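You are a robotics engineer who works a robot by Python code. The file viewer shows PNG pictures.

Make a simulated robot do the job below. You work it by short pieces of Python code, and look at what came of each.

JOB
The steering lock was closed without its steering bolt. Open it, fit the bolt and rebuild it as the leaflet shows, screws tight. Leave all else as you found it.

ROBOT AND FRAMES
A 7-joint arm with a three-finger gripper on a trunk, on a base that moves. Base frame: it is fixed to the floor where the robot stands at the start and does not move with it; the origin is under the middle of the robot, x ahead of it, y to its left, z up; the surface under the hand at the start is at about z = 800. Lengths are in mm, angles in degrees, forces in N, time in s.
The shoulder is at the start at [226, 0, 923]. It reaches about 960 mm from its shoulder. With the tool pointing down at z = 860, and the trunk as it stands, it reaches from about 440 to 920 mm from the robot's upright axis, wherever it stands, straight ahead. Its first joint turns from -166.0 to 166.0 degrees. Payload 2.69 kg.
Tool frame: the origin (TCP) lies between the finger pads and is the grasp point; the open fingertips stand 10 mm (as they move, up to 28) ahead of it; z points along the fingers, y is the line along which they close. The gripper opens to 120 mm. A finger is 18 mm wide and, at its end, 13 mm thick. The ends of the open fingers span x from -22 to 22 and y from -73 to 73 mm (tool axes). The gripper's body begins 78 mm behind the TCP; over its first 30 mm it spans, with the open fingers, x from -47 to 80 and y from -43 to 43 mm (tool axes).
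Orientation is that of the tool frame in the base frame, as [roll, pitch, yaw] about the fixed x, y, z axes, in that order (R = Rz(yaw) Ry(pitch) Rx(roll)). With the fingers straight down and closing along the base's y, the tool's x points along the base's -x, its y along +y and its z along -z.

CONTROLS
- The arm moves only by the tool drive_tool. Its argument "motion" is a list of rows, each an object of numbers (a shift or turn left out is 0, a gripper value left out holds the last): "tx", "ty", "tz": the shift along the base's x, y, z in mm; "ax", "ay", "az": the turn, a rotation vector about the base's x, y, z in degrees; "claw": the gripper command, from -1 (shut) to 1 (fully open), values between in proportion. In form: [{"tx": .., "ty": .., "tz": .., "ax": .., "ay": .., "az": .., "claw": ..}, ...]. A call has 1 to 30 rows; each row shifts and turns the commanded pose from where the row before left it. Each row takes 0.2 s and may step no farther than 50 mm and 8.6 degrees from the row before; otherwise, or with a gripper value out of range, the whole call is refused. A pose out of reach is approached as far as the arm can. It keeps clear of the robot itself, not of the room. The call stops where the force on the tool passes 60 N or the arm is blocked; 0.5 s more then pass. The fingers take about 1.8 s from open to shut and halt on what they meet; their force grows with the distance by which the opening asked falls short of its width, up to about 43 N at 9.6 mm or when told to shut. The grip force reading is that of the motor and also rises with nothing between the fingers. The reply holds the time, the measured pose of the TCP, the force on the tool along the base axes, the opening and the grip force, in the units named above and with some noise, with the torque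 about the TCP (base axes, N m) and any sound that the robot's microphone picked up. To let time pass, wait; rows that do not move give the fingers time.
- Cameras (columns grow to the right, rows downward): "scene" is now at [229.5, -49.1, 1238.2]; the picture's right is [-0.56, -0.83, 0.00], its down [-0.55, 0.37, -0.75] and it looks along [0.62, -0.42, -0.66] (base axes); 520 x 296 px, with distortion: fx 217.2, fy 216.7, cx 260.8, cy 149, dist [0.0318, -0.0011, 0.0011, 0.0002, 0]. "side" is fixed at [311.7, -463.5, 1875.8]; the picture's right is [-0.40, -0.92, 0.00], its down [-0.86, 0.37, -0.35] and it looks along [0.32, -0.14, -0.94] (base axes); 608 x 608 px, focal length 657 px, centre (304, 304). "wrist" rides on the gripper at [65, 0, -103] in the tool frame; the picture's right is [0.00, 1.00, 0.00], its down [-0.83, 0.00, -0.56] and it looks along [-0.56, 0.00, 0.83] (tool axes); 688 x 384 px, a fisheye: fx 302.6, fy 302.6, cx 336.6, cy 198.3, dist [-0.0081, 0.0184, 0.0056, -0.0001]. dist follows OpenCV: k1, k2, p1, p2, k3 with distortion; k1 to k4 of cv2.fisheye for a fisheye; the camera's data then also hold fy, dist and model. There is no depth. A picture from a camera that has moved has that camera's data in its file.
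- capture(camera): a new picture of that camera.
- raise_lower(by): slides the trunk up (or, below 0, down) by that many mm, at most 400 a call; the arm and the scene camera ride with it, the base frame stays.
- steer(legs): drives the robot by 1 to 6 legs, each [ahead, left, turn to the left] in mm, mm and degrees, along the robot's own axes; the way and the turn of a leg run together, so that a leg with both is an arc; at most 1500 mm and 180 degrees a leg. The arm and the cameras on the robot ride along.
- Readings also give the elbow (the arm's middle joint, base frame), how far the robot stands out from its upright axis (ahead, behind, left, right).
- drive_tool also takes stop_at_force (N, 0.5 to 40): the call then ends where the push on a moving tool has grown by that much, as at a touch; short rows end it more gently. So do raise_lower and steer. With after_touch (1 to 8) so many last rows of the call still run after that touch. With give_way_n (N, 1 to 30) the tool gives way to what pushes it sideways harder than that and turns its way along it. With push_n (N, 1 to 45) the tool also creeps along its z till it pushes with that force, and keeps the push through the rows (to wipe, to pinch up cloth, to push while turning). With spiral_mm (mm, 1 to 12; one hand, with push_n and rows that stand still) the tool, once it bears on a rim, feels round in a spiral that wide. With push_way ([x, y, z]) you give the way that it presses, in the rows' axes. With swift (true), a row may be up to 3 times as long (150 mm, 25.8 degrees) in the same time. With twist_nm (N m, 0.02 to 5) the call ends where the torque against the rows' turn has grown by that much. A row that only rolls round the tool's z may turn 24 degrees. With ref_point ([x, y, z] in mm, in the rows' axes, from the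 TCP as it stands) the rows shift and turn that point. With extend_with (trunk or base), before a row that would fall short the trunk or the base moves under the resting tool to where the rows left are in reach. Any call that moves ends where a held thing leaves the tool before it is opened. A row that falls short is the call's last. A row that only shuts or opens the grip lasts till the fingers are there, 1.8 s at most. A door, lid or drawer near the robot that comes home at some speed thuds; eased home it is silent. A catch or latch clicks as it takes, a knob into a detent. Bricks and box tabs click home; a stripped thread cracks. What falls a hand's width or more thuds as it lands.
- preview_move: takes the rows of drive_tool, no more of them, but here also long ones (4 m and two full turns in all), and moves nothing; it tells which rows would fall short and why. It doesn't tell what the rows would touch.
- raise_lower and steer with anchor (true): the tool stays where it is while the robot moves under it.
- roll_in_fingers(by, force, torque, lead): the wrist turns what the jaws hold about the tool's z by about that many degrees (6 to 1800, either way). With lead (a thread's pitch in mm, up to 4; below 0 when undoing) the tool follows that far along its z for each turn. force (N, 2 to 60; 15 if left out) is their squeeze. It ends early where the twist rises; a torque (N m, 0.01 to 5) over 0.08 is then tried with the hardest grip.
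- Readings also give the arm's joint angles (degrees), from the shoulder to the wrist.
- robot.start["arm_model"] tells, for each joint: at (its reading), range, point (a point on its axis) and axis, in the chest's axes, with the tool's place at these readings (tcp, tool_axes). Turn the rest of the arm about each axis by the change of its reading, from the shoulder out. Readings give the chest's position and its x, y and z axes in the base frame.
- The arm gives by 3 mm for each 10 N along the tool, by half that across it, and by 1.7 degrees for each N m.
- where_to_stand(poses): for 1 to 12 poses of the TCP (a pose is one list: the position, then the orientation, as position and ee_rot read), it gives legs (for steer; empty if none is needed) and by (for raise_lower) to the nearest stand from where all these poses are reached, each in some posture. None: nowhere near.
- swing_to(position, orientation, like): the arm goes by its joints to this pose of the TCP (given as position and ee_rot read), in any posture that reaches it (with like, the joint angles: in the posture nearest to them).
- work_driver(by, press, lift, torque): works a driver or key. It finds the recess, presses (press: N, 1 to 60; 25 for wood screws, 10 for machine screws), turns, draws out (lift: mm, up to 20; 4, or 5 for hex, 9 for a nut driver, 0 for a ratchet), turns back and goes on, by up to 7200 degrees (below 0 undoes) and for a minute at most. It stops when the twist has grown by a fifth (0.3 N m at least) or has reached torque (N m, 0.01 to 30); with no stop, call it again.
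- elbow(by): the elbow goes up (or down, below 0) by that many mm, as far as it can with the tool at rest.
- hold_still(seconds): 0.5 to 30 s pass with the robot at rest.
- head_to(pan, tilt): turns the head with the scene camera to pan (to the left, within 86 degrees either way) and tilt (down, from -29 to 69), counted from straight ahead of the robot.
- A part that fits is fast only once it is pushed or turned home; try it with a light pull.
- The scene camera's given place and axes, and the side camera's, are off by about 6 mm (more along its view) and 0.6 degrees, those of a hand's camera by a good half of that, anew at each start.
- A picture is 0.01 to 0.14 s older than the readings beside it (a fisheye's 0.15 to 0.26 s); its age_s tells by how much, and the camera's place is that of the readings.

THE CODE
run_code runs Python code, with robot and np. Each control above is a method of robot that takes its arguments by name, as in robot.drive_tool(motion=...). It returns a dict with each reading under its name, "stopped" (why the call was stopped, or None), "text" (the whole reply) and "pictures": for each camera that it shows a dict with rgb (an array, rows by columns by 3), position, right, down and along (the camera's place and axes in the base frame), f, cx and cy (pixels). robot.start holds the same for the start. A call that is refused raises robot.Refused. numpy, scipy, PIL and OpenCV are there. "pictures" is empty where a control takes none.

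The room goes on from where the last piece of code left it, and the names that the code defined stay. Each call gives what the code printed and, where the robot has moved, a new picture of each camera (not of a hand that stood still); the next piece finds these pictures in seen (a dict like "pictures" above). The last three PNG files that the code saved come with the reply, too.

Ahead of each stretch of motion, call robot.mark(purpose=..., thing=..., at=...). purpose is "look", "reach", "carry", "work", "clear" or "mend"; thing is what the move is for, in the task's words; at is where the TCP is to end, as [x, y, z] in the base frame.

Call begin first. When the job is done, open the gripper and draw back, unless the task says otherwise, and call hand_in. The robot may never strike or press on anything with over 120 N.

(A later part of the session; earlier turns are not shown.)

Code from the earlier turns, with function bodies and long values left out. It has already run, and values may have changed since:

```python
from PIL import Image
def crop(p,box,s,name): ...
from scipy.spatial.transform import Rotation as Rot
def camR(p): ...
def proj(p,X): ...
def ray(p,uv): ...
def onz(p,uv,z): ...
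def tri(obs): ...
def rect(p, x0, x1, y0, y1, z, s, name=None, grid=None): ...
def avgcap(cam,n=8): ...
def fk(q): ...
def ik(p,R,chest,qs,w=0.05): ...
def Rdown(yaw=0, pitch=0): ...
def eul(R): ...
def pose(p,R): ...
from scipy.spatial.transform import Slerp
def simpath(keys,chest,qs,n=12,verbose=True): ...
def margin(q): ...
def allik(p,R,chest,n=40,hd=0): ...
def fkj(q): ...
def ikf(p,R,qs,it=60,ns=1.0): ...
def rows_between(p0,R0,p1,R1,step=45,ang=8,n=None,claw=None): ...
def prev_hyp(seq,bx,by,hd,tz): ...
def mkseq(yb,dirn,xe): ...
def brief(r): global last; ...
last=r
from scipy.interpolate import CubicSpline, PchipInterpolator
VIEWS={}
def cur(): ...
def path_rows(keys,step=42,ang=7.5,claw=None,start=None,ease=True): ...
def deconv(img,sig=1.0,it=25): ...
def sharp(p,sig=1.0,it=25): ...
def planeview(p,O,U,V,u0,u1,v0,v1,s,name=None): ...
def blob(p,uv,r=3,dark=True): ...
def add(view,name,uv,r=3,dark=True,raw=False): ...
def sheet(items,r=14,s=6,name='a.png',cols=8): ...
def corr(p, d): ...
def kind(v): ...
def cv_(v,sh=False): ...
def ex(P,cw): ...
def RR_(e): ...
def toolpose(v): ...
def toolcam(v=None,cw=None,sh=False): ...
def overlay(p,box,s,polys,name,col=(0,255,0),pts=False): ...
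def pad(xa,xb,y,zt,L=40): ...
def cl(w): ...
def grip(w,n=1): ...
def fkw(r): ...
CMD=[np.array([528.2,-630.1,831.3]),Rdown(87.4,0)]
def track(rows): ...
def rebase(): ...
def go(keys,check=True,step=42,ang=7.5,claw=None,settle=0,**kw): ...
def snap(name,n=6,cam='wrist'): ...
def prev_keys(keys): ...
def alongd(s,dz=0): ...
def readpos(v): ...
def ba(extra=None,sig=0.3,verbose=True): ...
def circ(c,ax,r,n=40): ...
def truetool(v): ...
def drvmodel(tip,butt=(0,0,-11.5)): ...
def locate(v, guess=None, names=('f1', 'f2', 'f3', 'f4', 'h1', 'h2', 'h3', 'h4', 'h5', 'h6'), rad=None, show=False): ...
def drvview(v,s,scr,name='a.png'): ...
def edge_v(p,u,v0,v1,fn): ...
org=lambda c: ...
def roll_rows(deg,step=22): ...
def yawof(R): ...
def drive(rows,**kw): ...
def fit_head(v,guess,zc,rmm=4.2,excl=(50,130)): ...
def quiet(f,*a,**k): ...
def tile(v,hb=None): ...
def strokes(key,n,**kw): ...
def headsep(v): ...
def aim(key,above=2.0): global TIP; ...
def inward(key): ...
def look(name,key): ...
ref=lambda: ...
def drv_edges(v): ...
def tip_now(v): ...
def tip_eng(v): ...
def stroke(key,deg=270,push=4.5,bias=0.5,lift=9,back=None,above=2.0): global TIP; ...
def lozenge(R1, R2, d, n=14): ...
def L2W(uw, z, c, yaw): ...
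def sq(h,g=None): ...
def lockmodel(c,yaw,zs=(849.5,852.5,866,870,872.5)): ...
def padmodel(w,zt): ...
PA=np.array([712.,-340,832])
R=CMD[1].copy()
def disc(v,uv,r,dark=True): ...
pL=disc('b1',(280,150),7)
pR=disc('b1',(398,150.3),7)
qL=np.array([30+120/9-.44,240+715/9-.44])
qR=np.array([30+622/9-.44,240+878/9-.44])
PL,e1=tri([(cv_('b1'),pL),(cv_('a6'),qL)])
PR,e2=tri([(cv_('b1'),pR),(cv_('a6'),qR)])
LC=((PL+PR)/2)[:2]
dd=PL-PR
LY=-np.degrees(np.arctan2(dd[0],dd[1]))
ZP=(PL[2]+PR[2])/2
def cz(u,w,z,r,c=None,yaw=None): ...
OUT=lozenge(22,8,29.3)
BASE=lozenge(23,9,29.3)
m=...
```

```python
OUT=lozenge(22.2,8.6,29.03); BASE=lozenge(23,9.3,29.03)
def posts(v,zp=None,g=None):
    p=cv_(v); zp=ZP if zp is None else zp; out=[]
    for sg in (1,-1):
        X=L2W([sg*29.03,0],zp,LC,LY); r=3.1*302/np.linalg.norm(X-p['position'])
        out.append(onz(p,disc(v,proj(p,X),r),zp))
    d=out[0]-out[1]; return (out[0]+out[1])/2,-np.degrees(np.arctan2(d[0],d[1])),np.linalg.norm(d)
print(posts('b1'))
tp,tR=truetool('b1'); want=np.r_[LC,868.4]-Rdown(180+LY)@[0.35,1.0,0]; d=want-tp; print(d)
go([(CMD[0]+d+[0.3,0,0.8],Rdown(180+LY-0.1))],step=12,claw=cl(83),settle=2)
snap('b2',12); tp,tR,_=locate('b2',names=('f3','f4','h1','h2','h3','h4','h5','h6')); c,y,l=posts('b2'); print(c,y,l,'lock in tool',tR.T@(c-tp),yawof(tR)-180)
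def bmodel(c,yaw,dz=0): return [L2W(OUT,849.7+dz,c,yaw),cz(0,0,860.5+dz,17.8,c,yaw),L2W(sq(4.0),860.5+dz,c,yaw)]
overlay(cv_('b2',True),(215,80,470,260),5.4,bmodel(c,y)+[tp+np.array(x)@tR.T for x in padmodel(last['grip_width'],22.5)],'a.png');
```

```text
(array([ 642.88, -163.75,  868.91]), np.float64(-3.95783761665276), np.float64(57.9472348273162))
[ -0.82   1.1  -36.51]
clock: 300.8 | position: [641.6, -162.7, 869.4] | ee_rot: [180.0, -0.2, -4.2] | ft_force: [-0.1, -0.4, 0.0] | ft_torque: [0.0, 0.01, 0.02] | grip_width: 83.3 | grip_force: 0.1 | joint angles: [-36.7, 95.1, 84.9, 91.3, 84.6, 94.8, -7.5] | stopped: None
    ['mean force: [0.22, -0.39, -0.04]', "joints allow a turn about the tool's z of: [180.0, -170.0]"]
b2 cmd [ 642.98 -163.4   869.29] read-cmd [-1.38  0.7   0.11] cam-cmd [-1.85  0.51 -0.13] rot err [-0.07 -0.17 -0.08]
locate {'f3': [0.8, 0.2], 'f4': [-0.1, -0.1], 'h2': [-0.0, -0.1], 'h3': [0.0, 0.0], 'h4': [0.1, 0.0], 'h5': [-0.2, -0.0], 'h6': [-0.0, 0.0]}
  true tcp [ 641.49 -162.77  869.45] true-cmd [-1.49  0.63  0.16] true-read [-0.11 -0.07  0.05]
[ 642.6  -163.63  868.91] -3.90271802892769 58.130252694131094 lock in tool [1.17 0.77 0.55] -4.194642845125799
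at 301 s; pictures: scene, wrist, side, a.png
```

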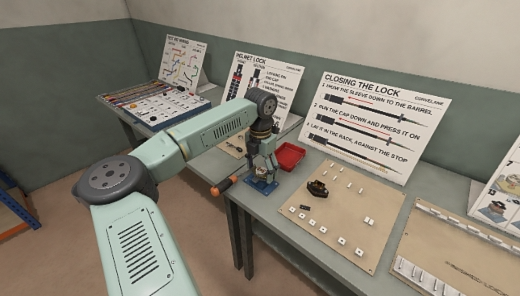

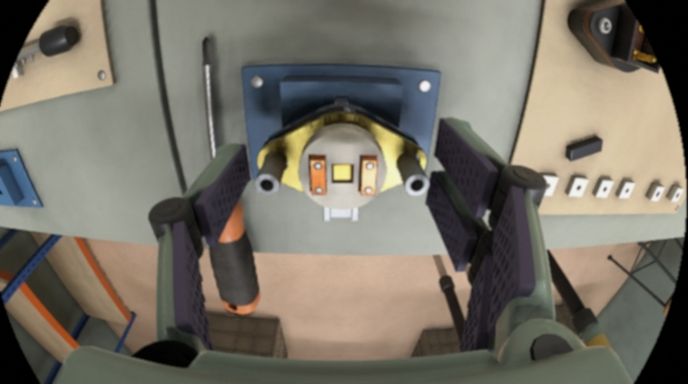

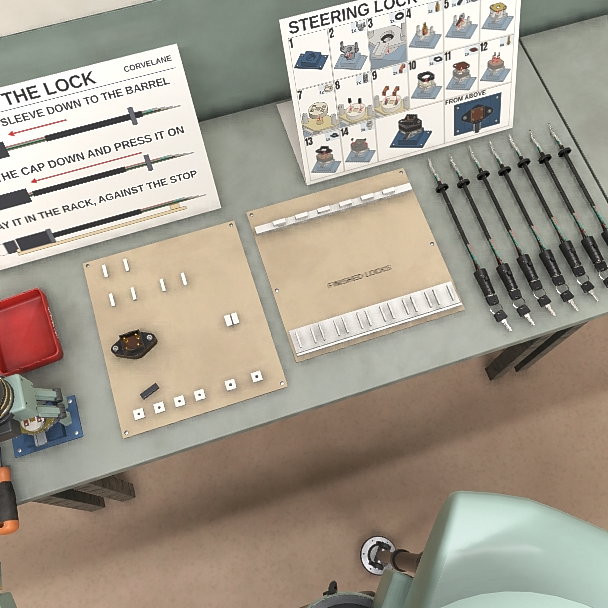

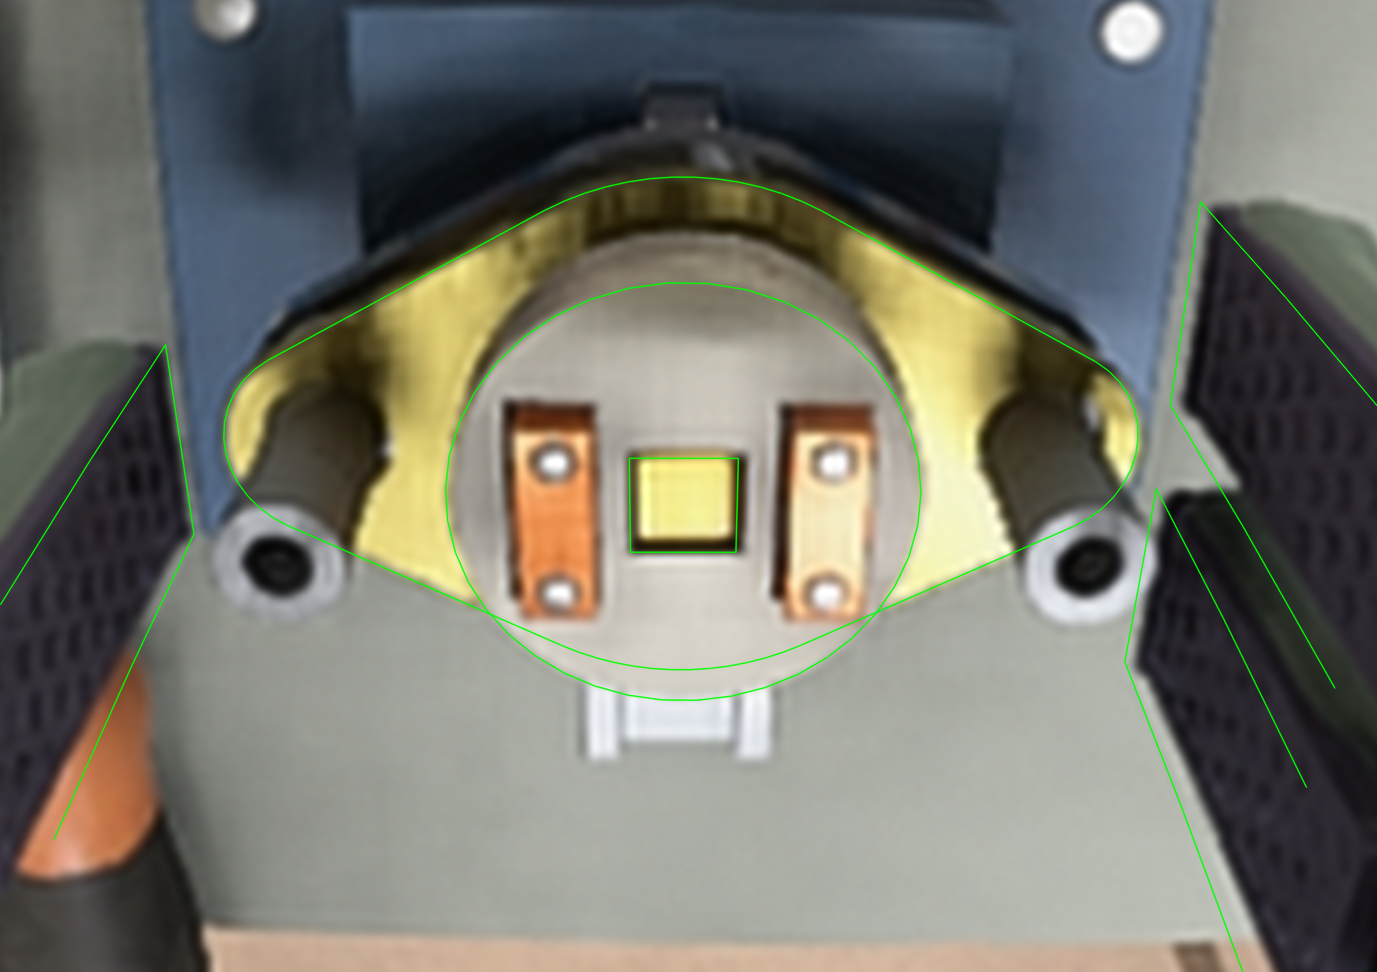

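```python
drive([dict(tx=0.8,ty=0.15,tz=-1.0,az=0.28,claw=cl(78)),dict(claw=cl(67)),dict(tx=0.),dict(tx=0.),dict(tx=0.)])
FN=('f3','f4','h1','h2','h3','h4','h5','h6')
snap('b3',12); tp,tR,_=locate('b3',names=FN); c,y,l=posts('b3'); print(c,y,l,'lock in tool',tR.T@(c-tp),yawof(tR)-180)
overlay(cv_('b3',True),(215,80,470,260),5.4,bmodel(c,y)+[tp+np.array(x)@tR.T for x in padmodel(last['grip_width'],24.5)],'a.png');
```

```text
clock: 302.3 | position: [643.0, -163.3, 868.7] | ee_rot: [179.9, 0.0, -3.7] | ft_force: [0.6, 0.1, -0.5] | ft_torque: [0.0, -0.01, 0.0] | grip_width: 73.6 | grip_force: 23.7 | joint angles: [-36.6, 95.1, 85.0, 91.1, 84.6, 94.8, -8.0] | stopped: None
    ['mean force: [0.21, 0.35, -0.1]', "joints allow a turn about the tool's z of: [180.0, -170.0]"]
b3 cmd [ 643.78 -163.25  868.29] read-cmd [-0.78 -0.05  0.41] cam-cmd [-0.9  -1.07  0.41] rot err [-0.1  -0.05  0.16]
locate {'f3': [0.5, 0.6], 'f4': [-0.1, -0.1], 'h1': [-0.1, -0.0], 'h2': [-0.0, -0.0], 'h3': [0.0, -0.0], 'h4': [0.0, 0.1], 'h5': [0.0, -0.1], 'h6': [-0.0, 0.0]}
  true tcp [ 642.72 -162.69  868.8 ] true-cmd [-1.06  0.55  0.51] true-read [-0.28  0.61  0.1 ]
[ 642.97 -163.85  868.91] -3.9965183567807063 58.17181857370591 lock in tool [ 0.33  1.14 -0.11] -3.7436916985034543
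at 302 s; pictures: scene, wrist, side, a.png
```

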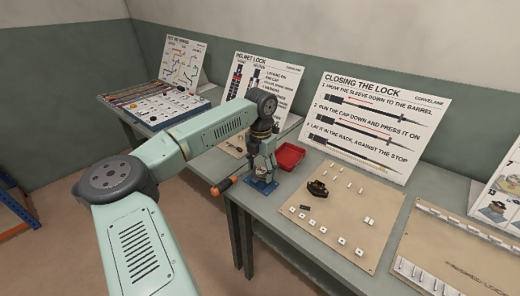

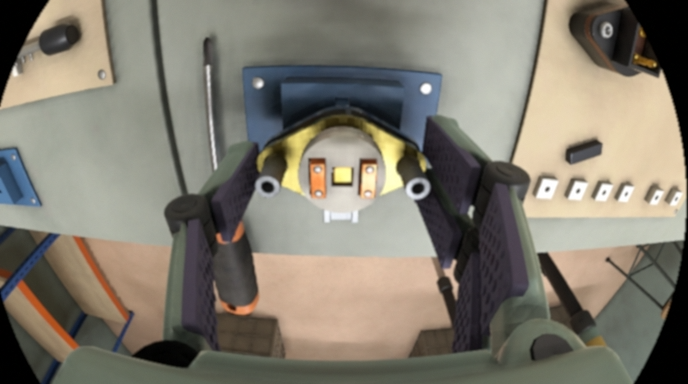

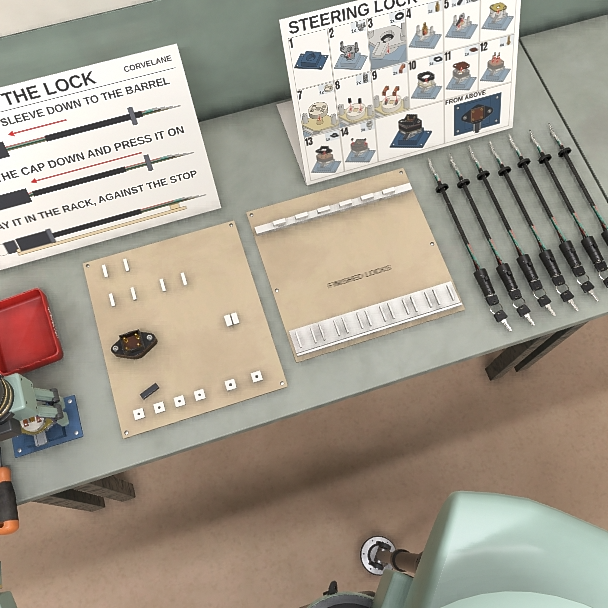

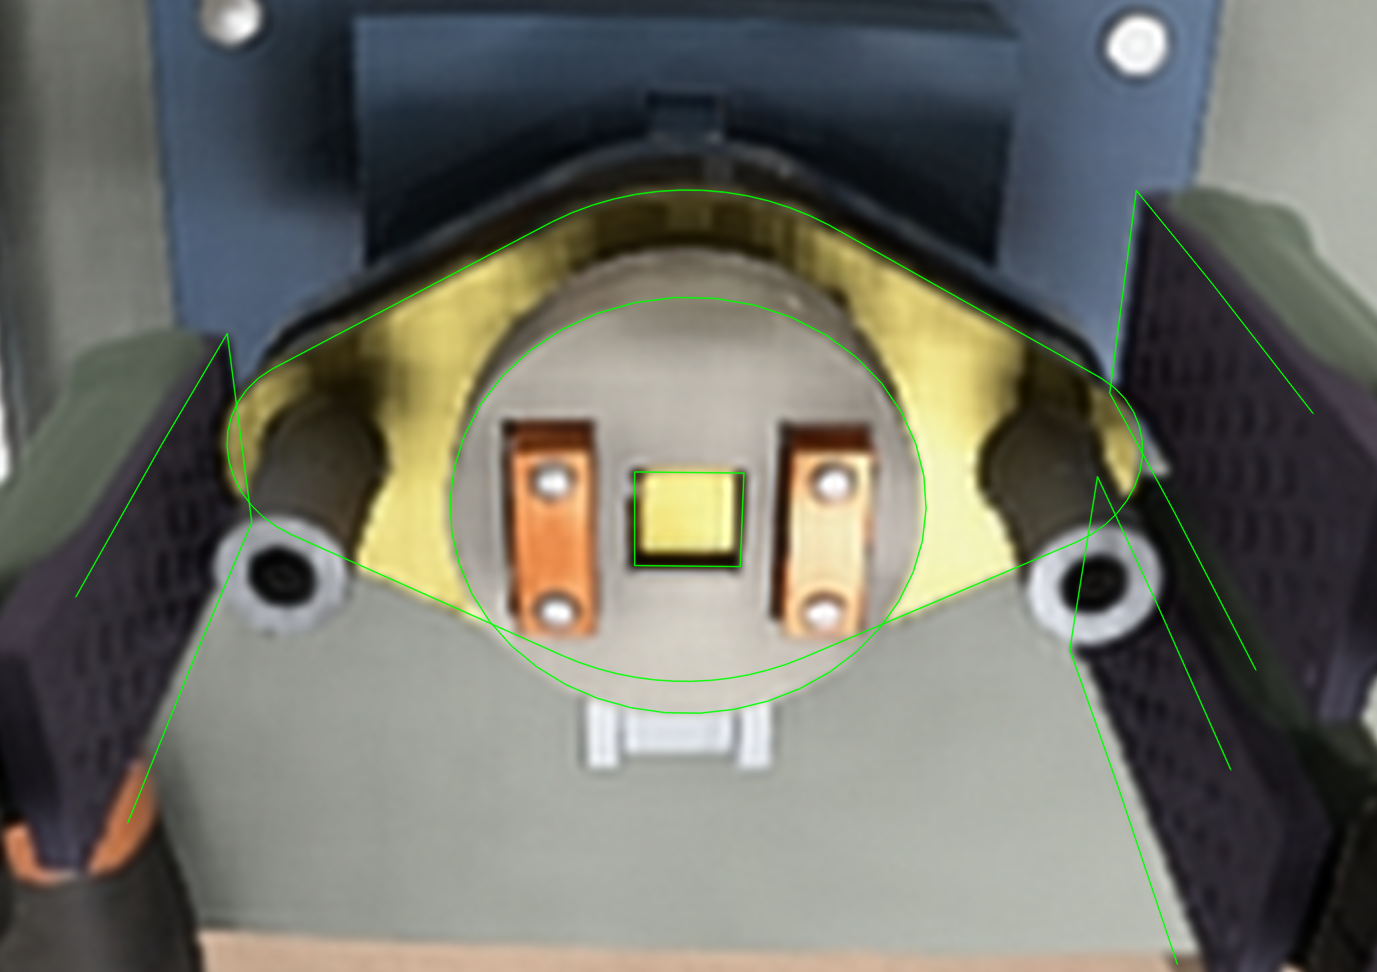

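```python
GB=dict(cmd=(CMD[0].copy(),CMD[1].copy()),true=truetool('b3'))
robot.mark(purpose="carry",thing="the yellow plate with the rotor, to its rests on the board",at=[815,-350,832])
drive([dict(tz=1.5)]*8+[dict(tx=0.)]*2,stop_at_force=4)
snap('b4',10); tp,tR,_=locate('b4',names=FN); c,y,l=posts('b4'); print(c,y,l,'lock in tool',tR.T@(c-tp),yawof(tR)-180)
overlay(cv_('b4',True),(215,80,470,260),5.4,bmodel(c,y,tp[2]-868.8),'a.png');
```

```text
clock: 304.5 | position: [643.7, -162.3, 880.2] | ee_rot: [179.8, 0.0, -3.7] | ft_force: [-0.4, -0.4, 0.0] | ft_torque: [-0.02, -0.01, 0.01] | grip_width: 73.6 | grip_force: 23.4 | joint angles: [-36.4, 96.0, 84.2, 90.7, 83.7, 95.6, -7.8] | stopped: None
    ['mean force: [-0.2, -0.38, -0.88]', "joints allow a turn about the tool's z of: [180.0, -170.0]"]
b4 cmd [ 643.78 -163.25  880.29] read-cmd [-0.08  0.95 -0.09] cam-cmd [-1.32  1.21 -0.31] rot err [-0.12 -0.15  0.04]
locate {'f3': [0.3, 0.7], 'f4': [-0.1, -0.0], 'h1': [-0.1, 0.0], 'h2': [-0.0, -0.0], 'h3': [0.1, -0.0], 'h4': [0.0, 0.1], 'h5': [-0.1, -0.1], 'h6': [0.0, -0.2]}
  true tcp [ 642.66 -162.53  880.13] true-cmd [-1.12  0.72 -0.16] true-read [-1.04 -0.23 -0.07]
[ 642.97 -163.87  868.91] -4.070933670974191 58.04226715672818 lock in tool [ 0.37  1.3  11.23] -3.742203715271046
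at 305 s; pictures: scene, wrist, side, a.png
```

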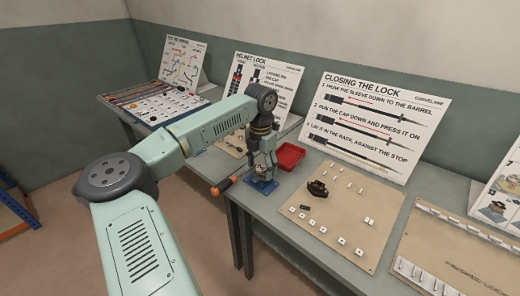

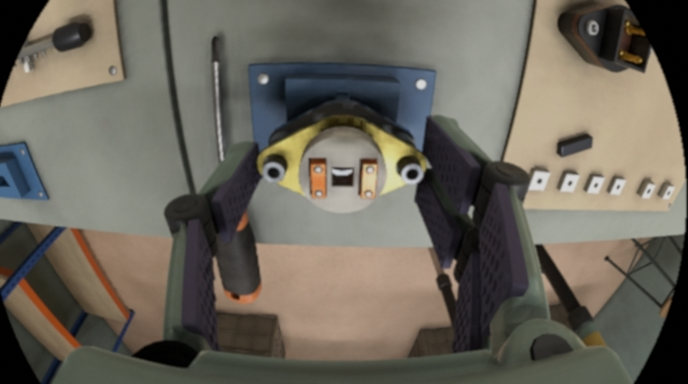

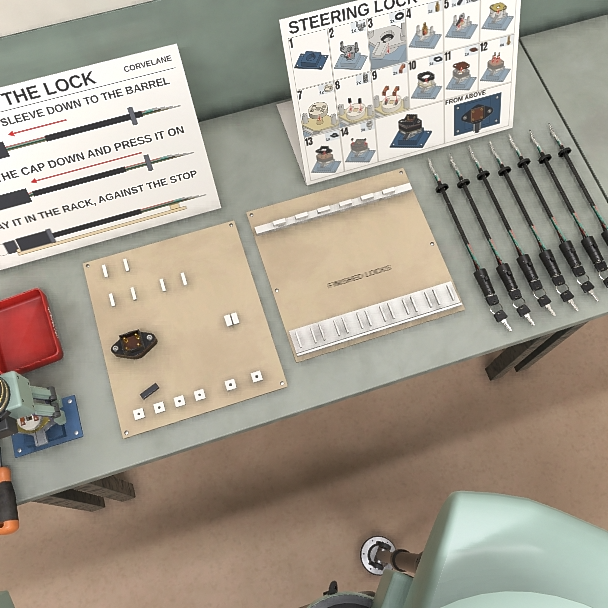

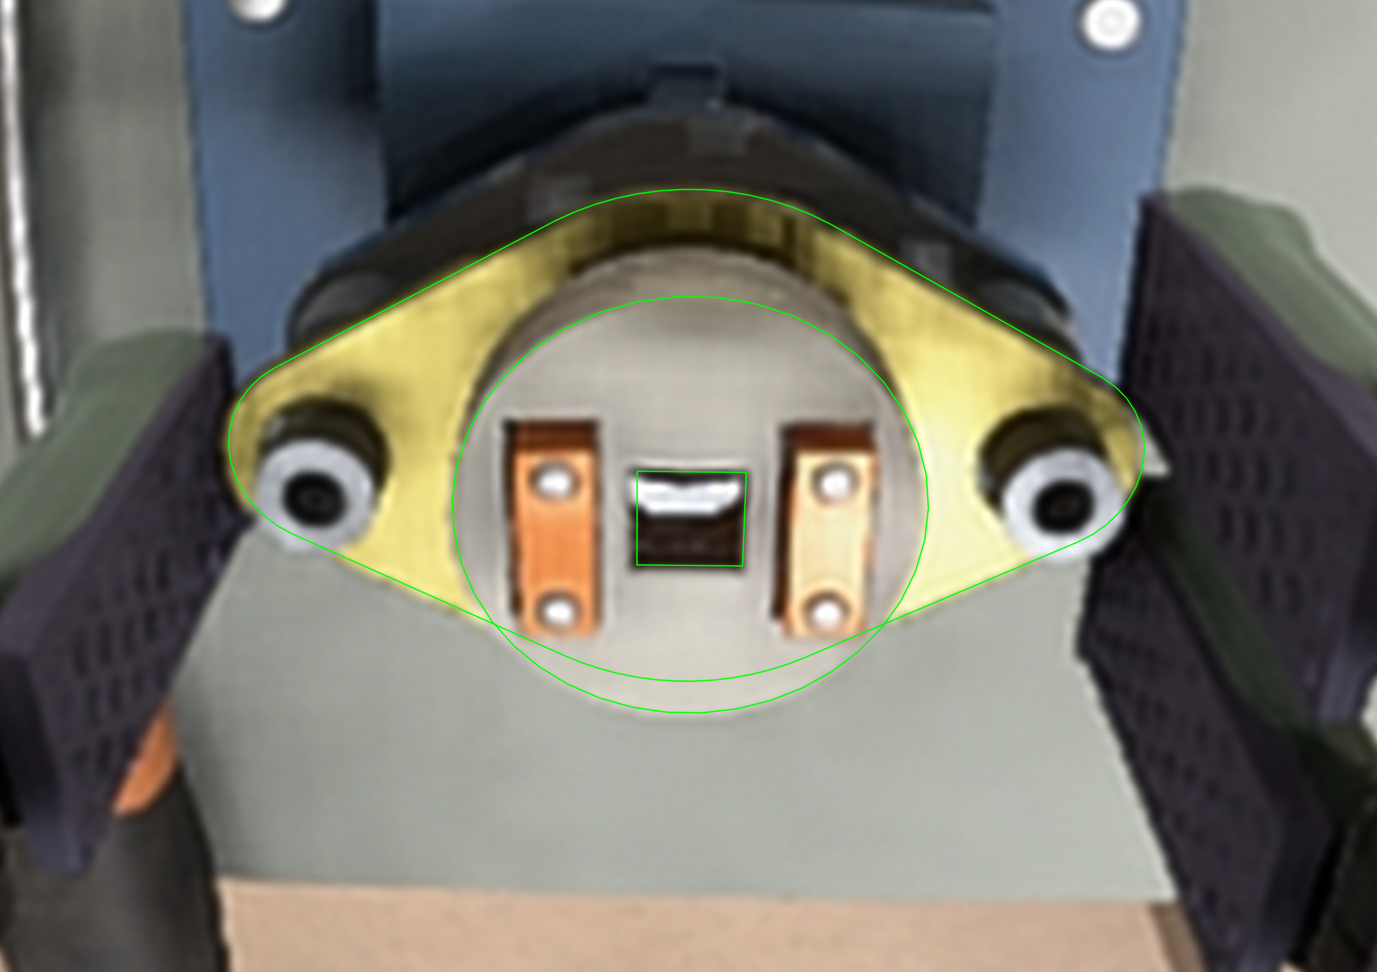

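```python
drive([dict(tz=1.8)]*7+[dict(tx=0.)]*2,stop_at_force=4)
snap('b5',12); tp,tR,_=locate('b5',names=FN); c,y,l=posts('b5'); print(c,y,l,'lock in tool',tR.T@(c-tp),yawof(tR)-180)
overlay(cv_('b5',True),(215,80,470,260),5.4,[],'a.png');
RID={}
for n,(a,b,c_) in dict(r1a=((112,299.5),(212,163),(272,298)),r1b=((133.5,293.5),(189,157),(246,295)),r2a=((163,285),(160,146),(212,290)),r2b=((184,279.5),(139,140),(189,287))).items():
    ua=blob(VIEWS['s0'],a,8,False); ub=blob(VIEWS['w14'],b,9,False)
    RID[n],e=tri([(cv_('s0'),ua),(cv_('w14'),ub)]); print(n,RID[n],e,onz(cv_('s0'),ua,809))
```

```text
clock: 306.5 | position: [643.5, -163.2, 891.6] | ee_rot: [179.8, 0.0, -3.7] | ft_force: [0.4, 0.4, 0.2] | ft_torque: [0.03, 0.0, 0.02] | grip_width: 73.6 | grip_force: 23.7 | joint angles: [-36.4, 97.0, 83.3, 90.4, 82.8, 96.5, -7.8] | stopped: None
    ['mean force: [0.04, 0.03, -0.21]', "joints allow a turn about the tool's z of: [180.0, -170.0]"]
b5 cmd [ 643.78 -163.25  892.89] read-cmd [-0.28  0.05 -1.29] cam-cmd [-2.53 -1.38  0.22] rot err [-0.07 -0.04  0.12]
locate {'f3': [0.1, 0.2], 'f4': [-0.7, -0.0], 'h2': [-0.1, -0.1], 'h3': [0.1, -0.0], 'h4': [0.1, -0.0], 'h5': [-0.1, 0.0], 'h6': [-0.0, 0.0]}
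  true tcp [ 642.06 -163.68  892.54] true-cmd [-1.72 -0.44 -0.35] true-read [-1.44 -0.48  0.94]
[ 642.68 -164.23  868.91] -4.176203621611937 58.112570444588584 lock in tool [ 0.63  0.49 23.63] -3.7085089586426534
r1a [ 805.39 -330.26  812.43] [array([-0.1, -0.1]), array([-0. , -0.2])] [ 806.66 -329.92  809.  ]
r1b [ 801.92 -368.21  811.5 ] [array([0.1, 0.2]), array([0. , 0.2])] [ 803.43 -367.89  809.  ]
r2a [ 797.12 -419.81  811.45] [array([0.1, 0.1]), array([-0. ,  0.1])] [ 798.46 -419.66  809.  ]
r2b [ 793.87 -457.48  811.64] [array([-0.1, -0.2]), array([ 0. , -0.3])] [ 794.65 -457.52  809.  ]
at 307 s; pictures: scene, wrist, side, a.png
```

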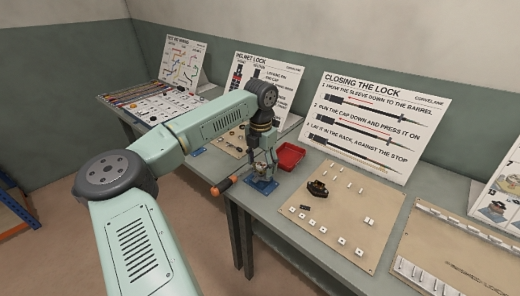

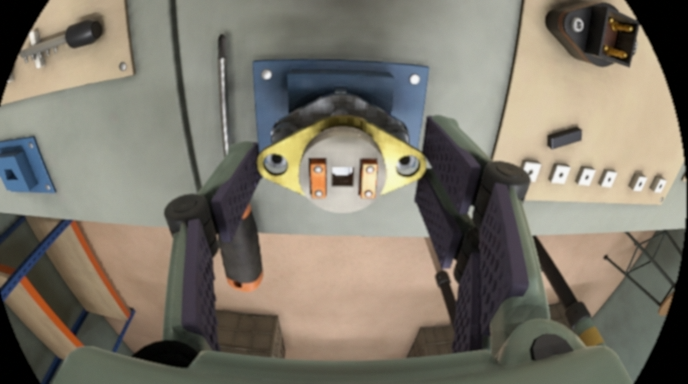

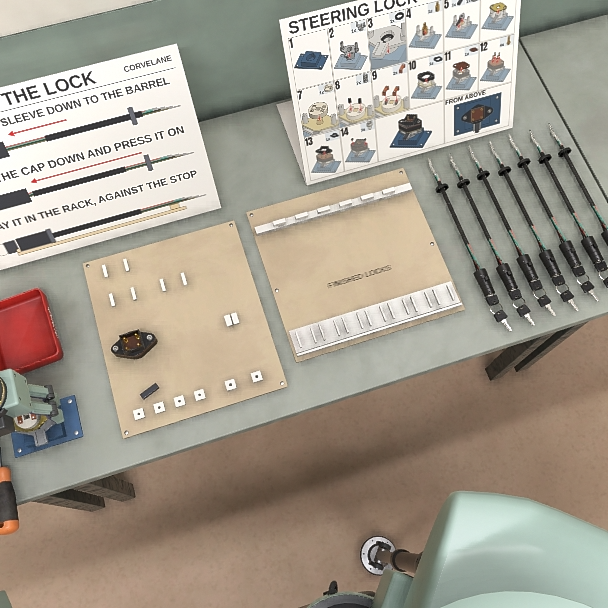

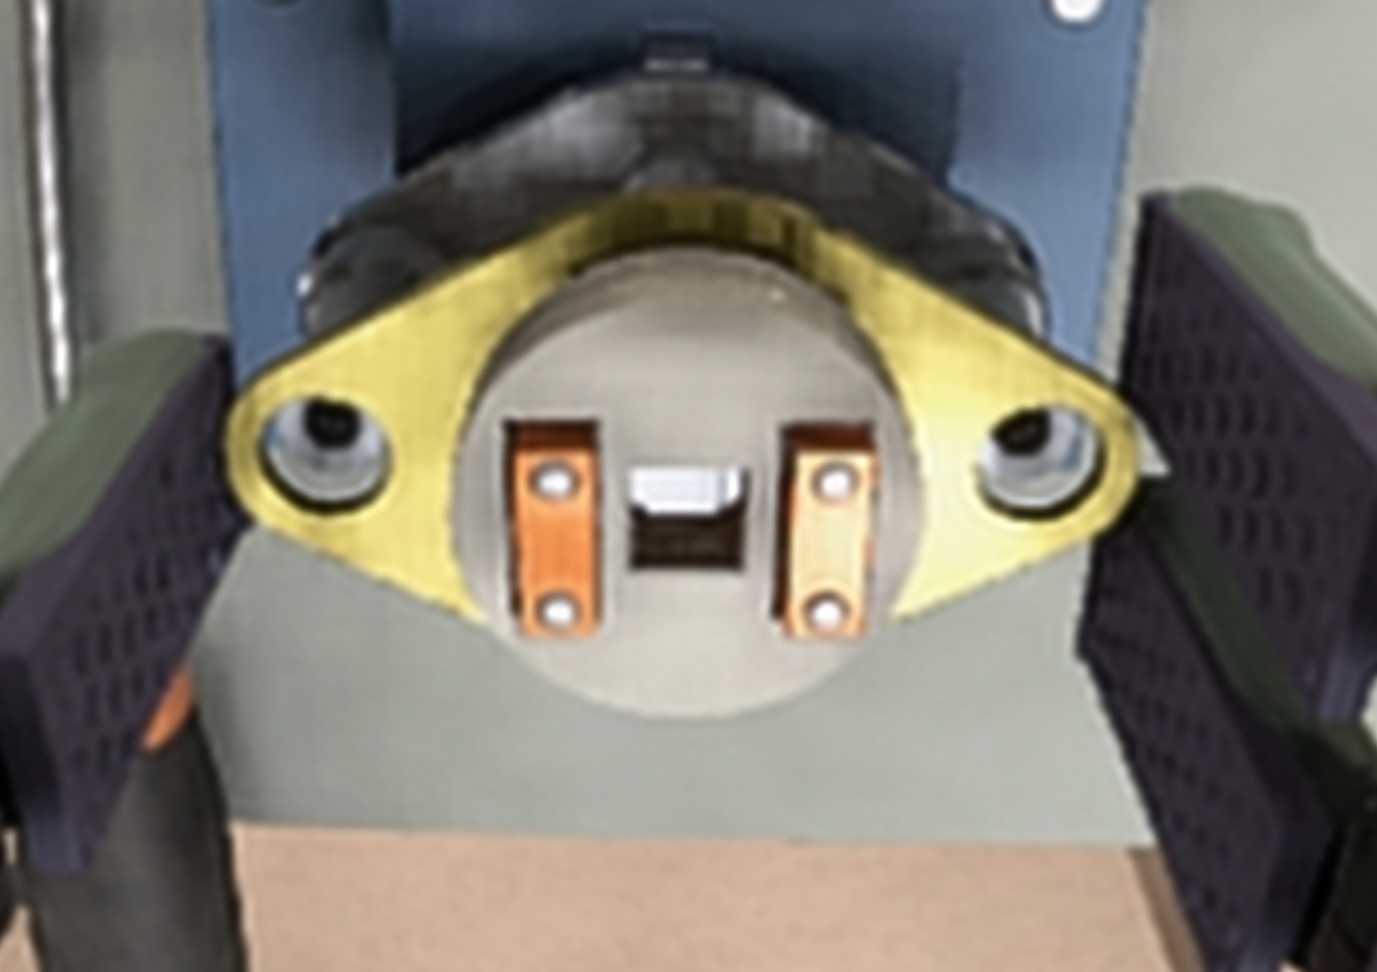

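```python
def smooth_rows(keys,n,tail=0):
    ps=np.array([CMD[0]]+[k[0] for k in keys],float); Rs=[CMD[1]]+[k[1] for k in keys]
    T=np.r_[0,np.cumsum(np.maximum(np.linalg.norm(np.diff(ps,axis=0),axis=1),1e-3))]; T/=T[-1]
    fp=PchipInterpolator(T,ps); fr=Slerp(T,Rot.from_matrix(Rs))
    w=np.sin(np.pi*(np.arange(n)+.5)/n)**1.0+0.05; u=np.clip(np.r_[0,np.cumsum(w)]/w.sum(),0,1)
    P=fp(u); RR=fr(u); dp=np.diff(P,axis=0); dr=np.degrees((RR[1:]*RR[:-1].inv()).as_rotvec())
    return [dict(tx=float(a[0]),ty=float(a[1]),tz=float(a[2]),ax=float(b[0]),ay=float(b[1]),az=float(b[2])) for a,b in zip(dp,dr)]+[dict(tx=0.)]*tail
R=CMD[1].copy(); PB=np.array([804.8,-348.6,833.5])
rows=smooth_rows([(CMD[0]+[1,-1,11],R),([668,-193,912],R),([775,-316,895],R),(PB+[-1,1,26],R),(PB+[0,0,9],R)],24,2)
print(robot.preview_move(motion=rows)['text'])
drive(rows); snap('b6',8); tp,tR,_=locate('b6')
crop(sharp(VIEWS['b6']),(215,80,470,260),5.4,'a.png')
print('plate centre',tp+tR@[0.35,1.0,22],(RID['r1a']+RID['r1b'])/2)
```

```text
every row is in reach
clock: 311.8 | position: [804.4, -346.9, 842.5] | ee_rot: [179.8, 0.0, -3.7] | ft_force: [0.4, -0.7, -0.3] | ft_torque: [-0.02, 0.01, -0.02] | grip_width: 73.6 | grip_force: 22.9 | joint angles: [-3.0, 94.9, 90.1, 69.8, 85.2, 91.4, -19.8] | stopped: None
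    ['mean force: [-0.02, -0.01, -0.66]', "joints allow a turn about the tool's z of: [190.0, -150.0]"]
b6 cmd [ 804.8 -348.6  842.5] read-cmd [-0.4  1.7  0. ] cam-cmd [-0.66  0.47  0.43] rot err [-0.06 -0.19  0.06]
locate {'f4': [0.0, 0.0]}
  true tcp [ 803.85 -347.76  842.89] true-cmd [-0.95  0.84  0.39] true-read [-0.55 -0.86  0.39]
plate centre [ 804.2  -348.81  820.89] [ 803.66 -349.24  811.97]
at 312 s; pictures: scene, wrist, side, a.png
```

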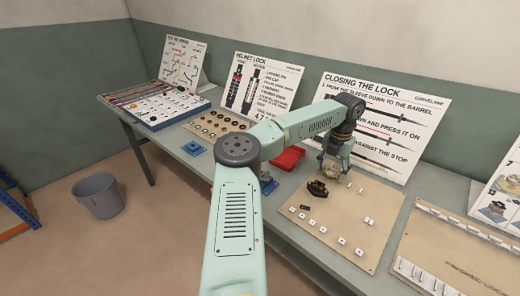

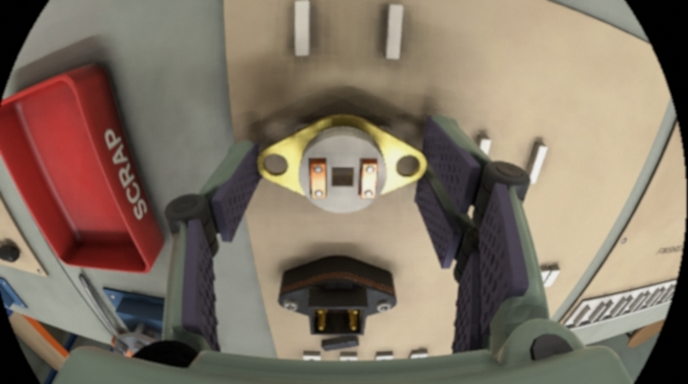

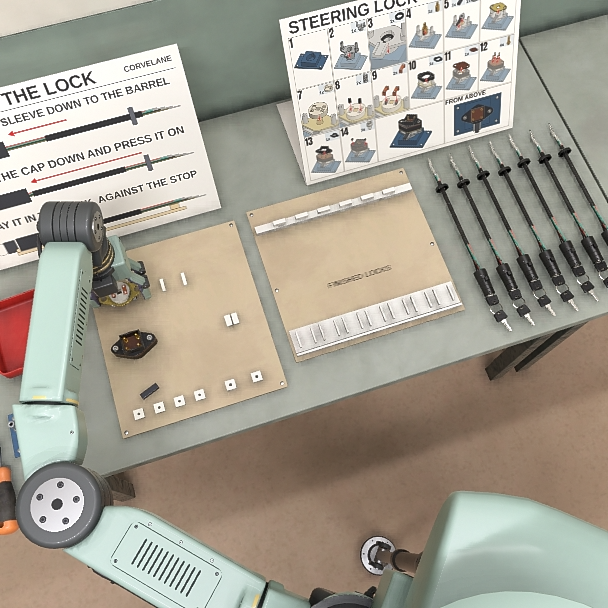

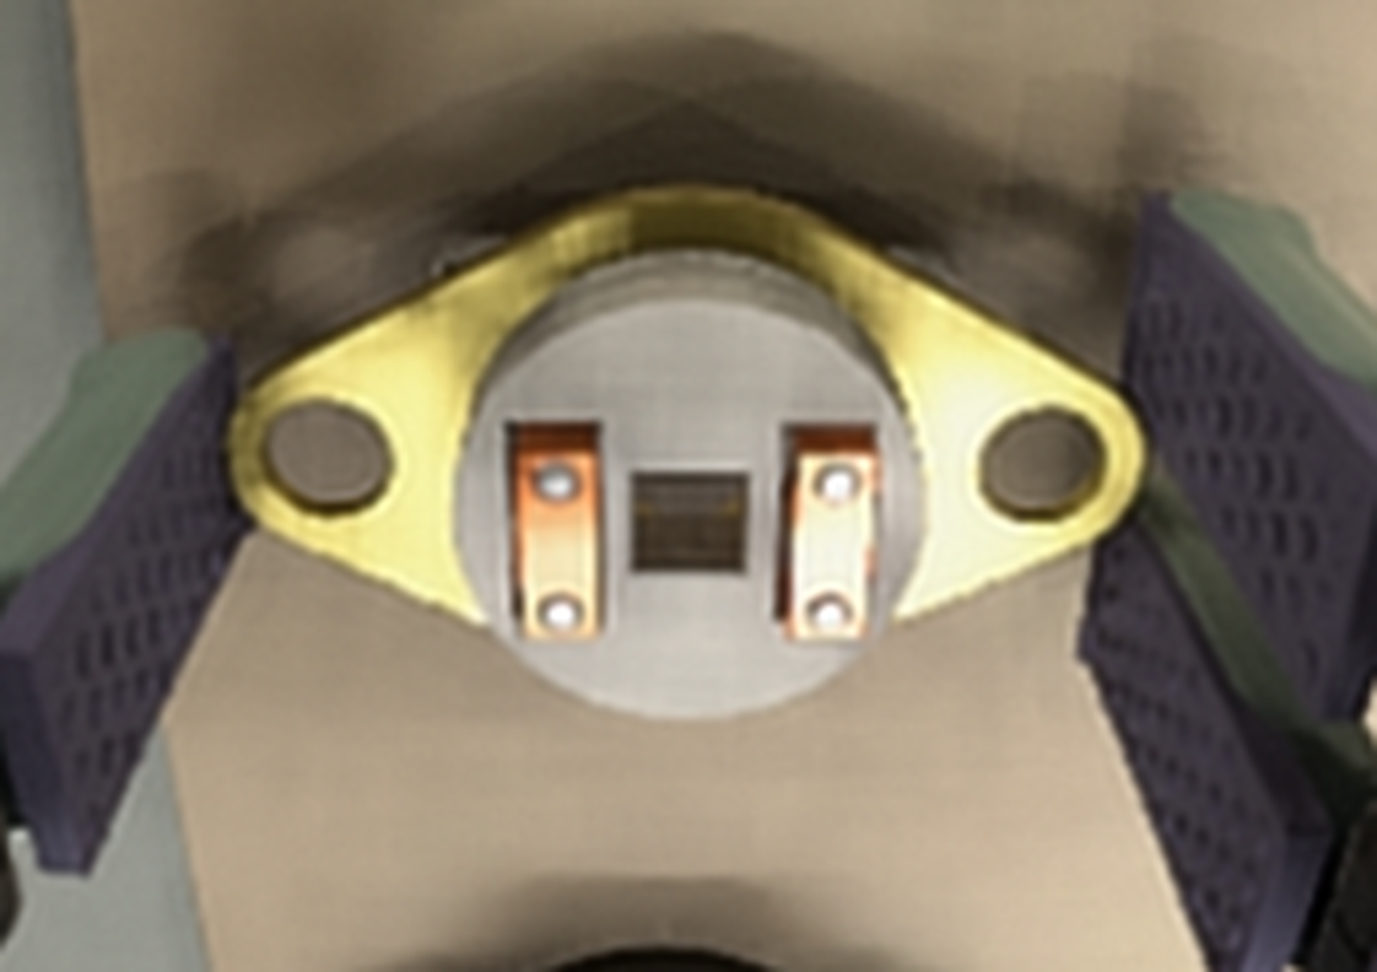

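```python
drive([dict(tz=-2.5)]*2+[dict(tz=-1.0)]*10,stop_at_force=2)
assert last.get('stopped')
PBc=(CMD[0].copy(),CMD[1].copy())
snap('b7',8)
robot.mark(purpose="clear",thing="the yellow plate with the rotor",at=[805,-349,875])
drive([dict(claw=cl(75)),dict(claw=cl(84)),dict(tx=0.),dict(tx=0.)])
snap('b8',10)
Image.fromarray(np.vstack([overlay(toolcam(v,sh=True),(240,105,450,225),5,[],None) for v in('b7','b8')])).save('a.png')
# the bolt, from earlier pictures
for v in('a3','a5','b3'): print(v,proj(cv_(v),[630,-337,808]))
rect(cv_('a5',True),605,660,-370,-305,810,14,'b.png',10); rect(cv_('b3',True),605,660,-370,-305,810,14,'c.png',10);
```

```text
clock: 314.2 | position: [804.2, -348.9, 832.5] | ee_rot: [179.8, 0.0, -3.7] | ft_force: [-0.6, -0.3, 0.4] | ft_torque: [-0.01, -0.02, 0.04] | grip_width: 73.6 | grip_force: 23.2 | joint angles: [-3.2, 94.2, 90.7, 70.2, 85.7, 90.6, -20.0] | stopped: stopped in row 9: the force on the tool changed by as much as was asked; the commanded pose now lies on the row's line, as far along as the tool got
    ["joints allow a turn about the tool's z of: [190.0, -150.0]", "stopped in row 9: the force on the tool changed by as much as was asked; the commanded pose now lies on the row's line, as far along as the tool got"]
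b7 cmd [ 804.8 -348.6  832.5] read-cmd [-0.6 -0.3  0. ] cam-cmd [-2.87  0.35  0.42] rot err [-0.11 -0.02  0.16]
clock: 315.1 | position: [804.2, -348.8, 832.4] | ee_rot: [179.8, 0.0, -3.7] | ft_force: [1.1, -0.1, 0.6] | ft_torque: [-0.02, -0.02, -0.01] | grip_width: 84.2 | grip_force: 0.1 | joint angles: [-3.2, 94.2, 90.7, 70.2, 85.7, 90.7, -20.0] | stopped: None
    ['mean force: [0.06, -0.15, -0.07]', "joints allow a turn about the tool's z of: [190.0, -150.0]"]
b8 cmd [ 804.8 -348.6  832.5] read-cmd [-0.6 -0.2 -0.1] cam-cmd [-2.89  0.34  0.33] rot err [-0.12 -0.01  0.16]
a3 [576.11 140.86]
a5 [342.96 279.19]
b3 [582.88 148.6 ]
at 315 s; pictures: scene, wrist, side, a.png, b.png, c.png
```

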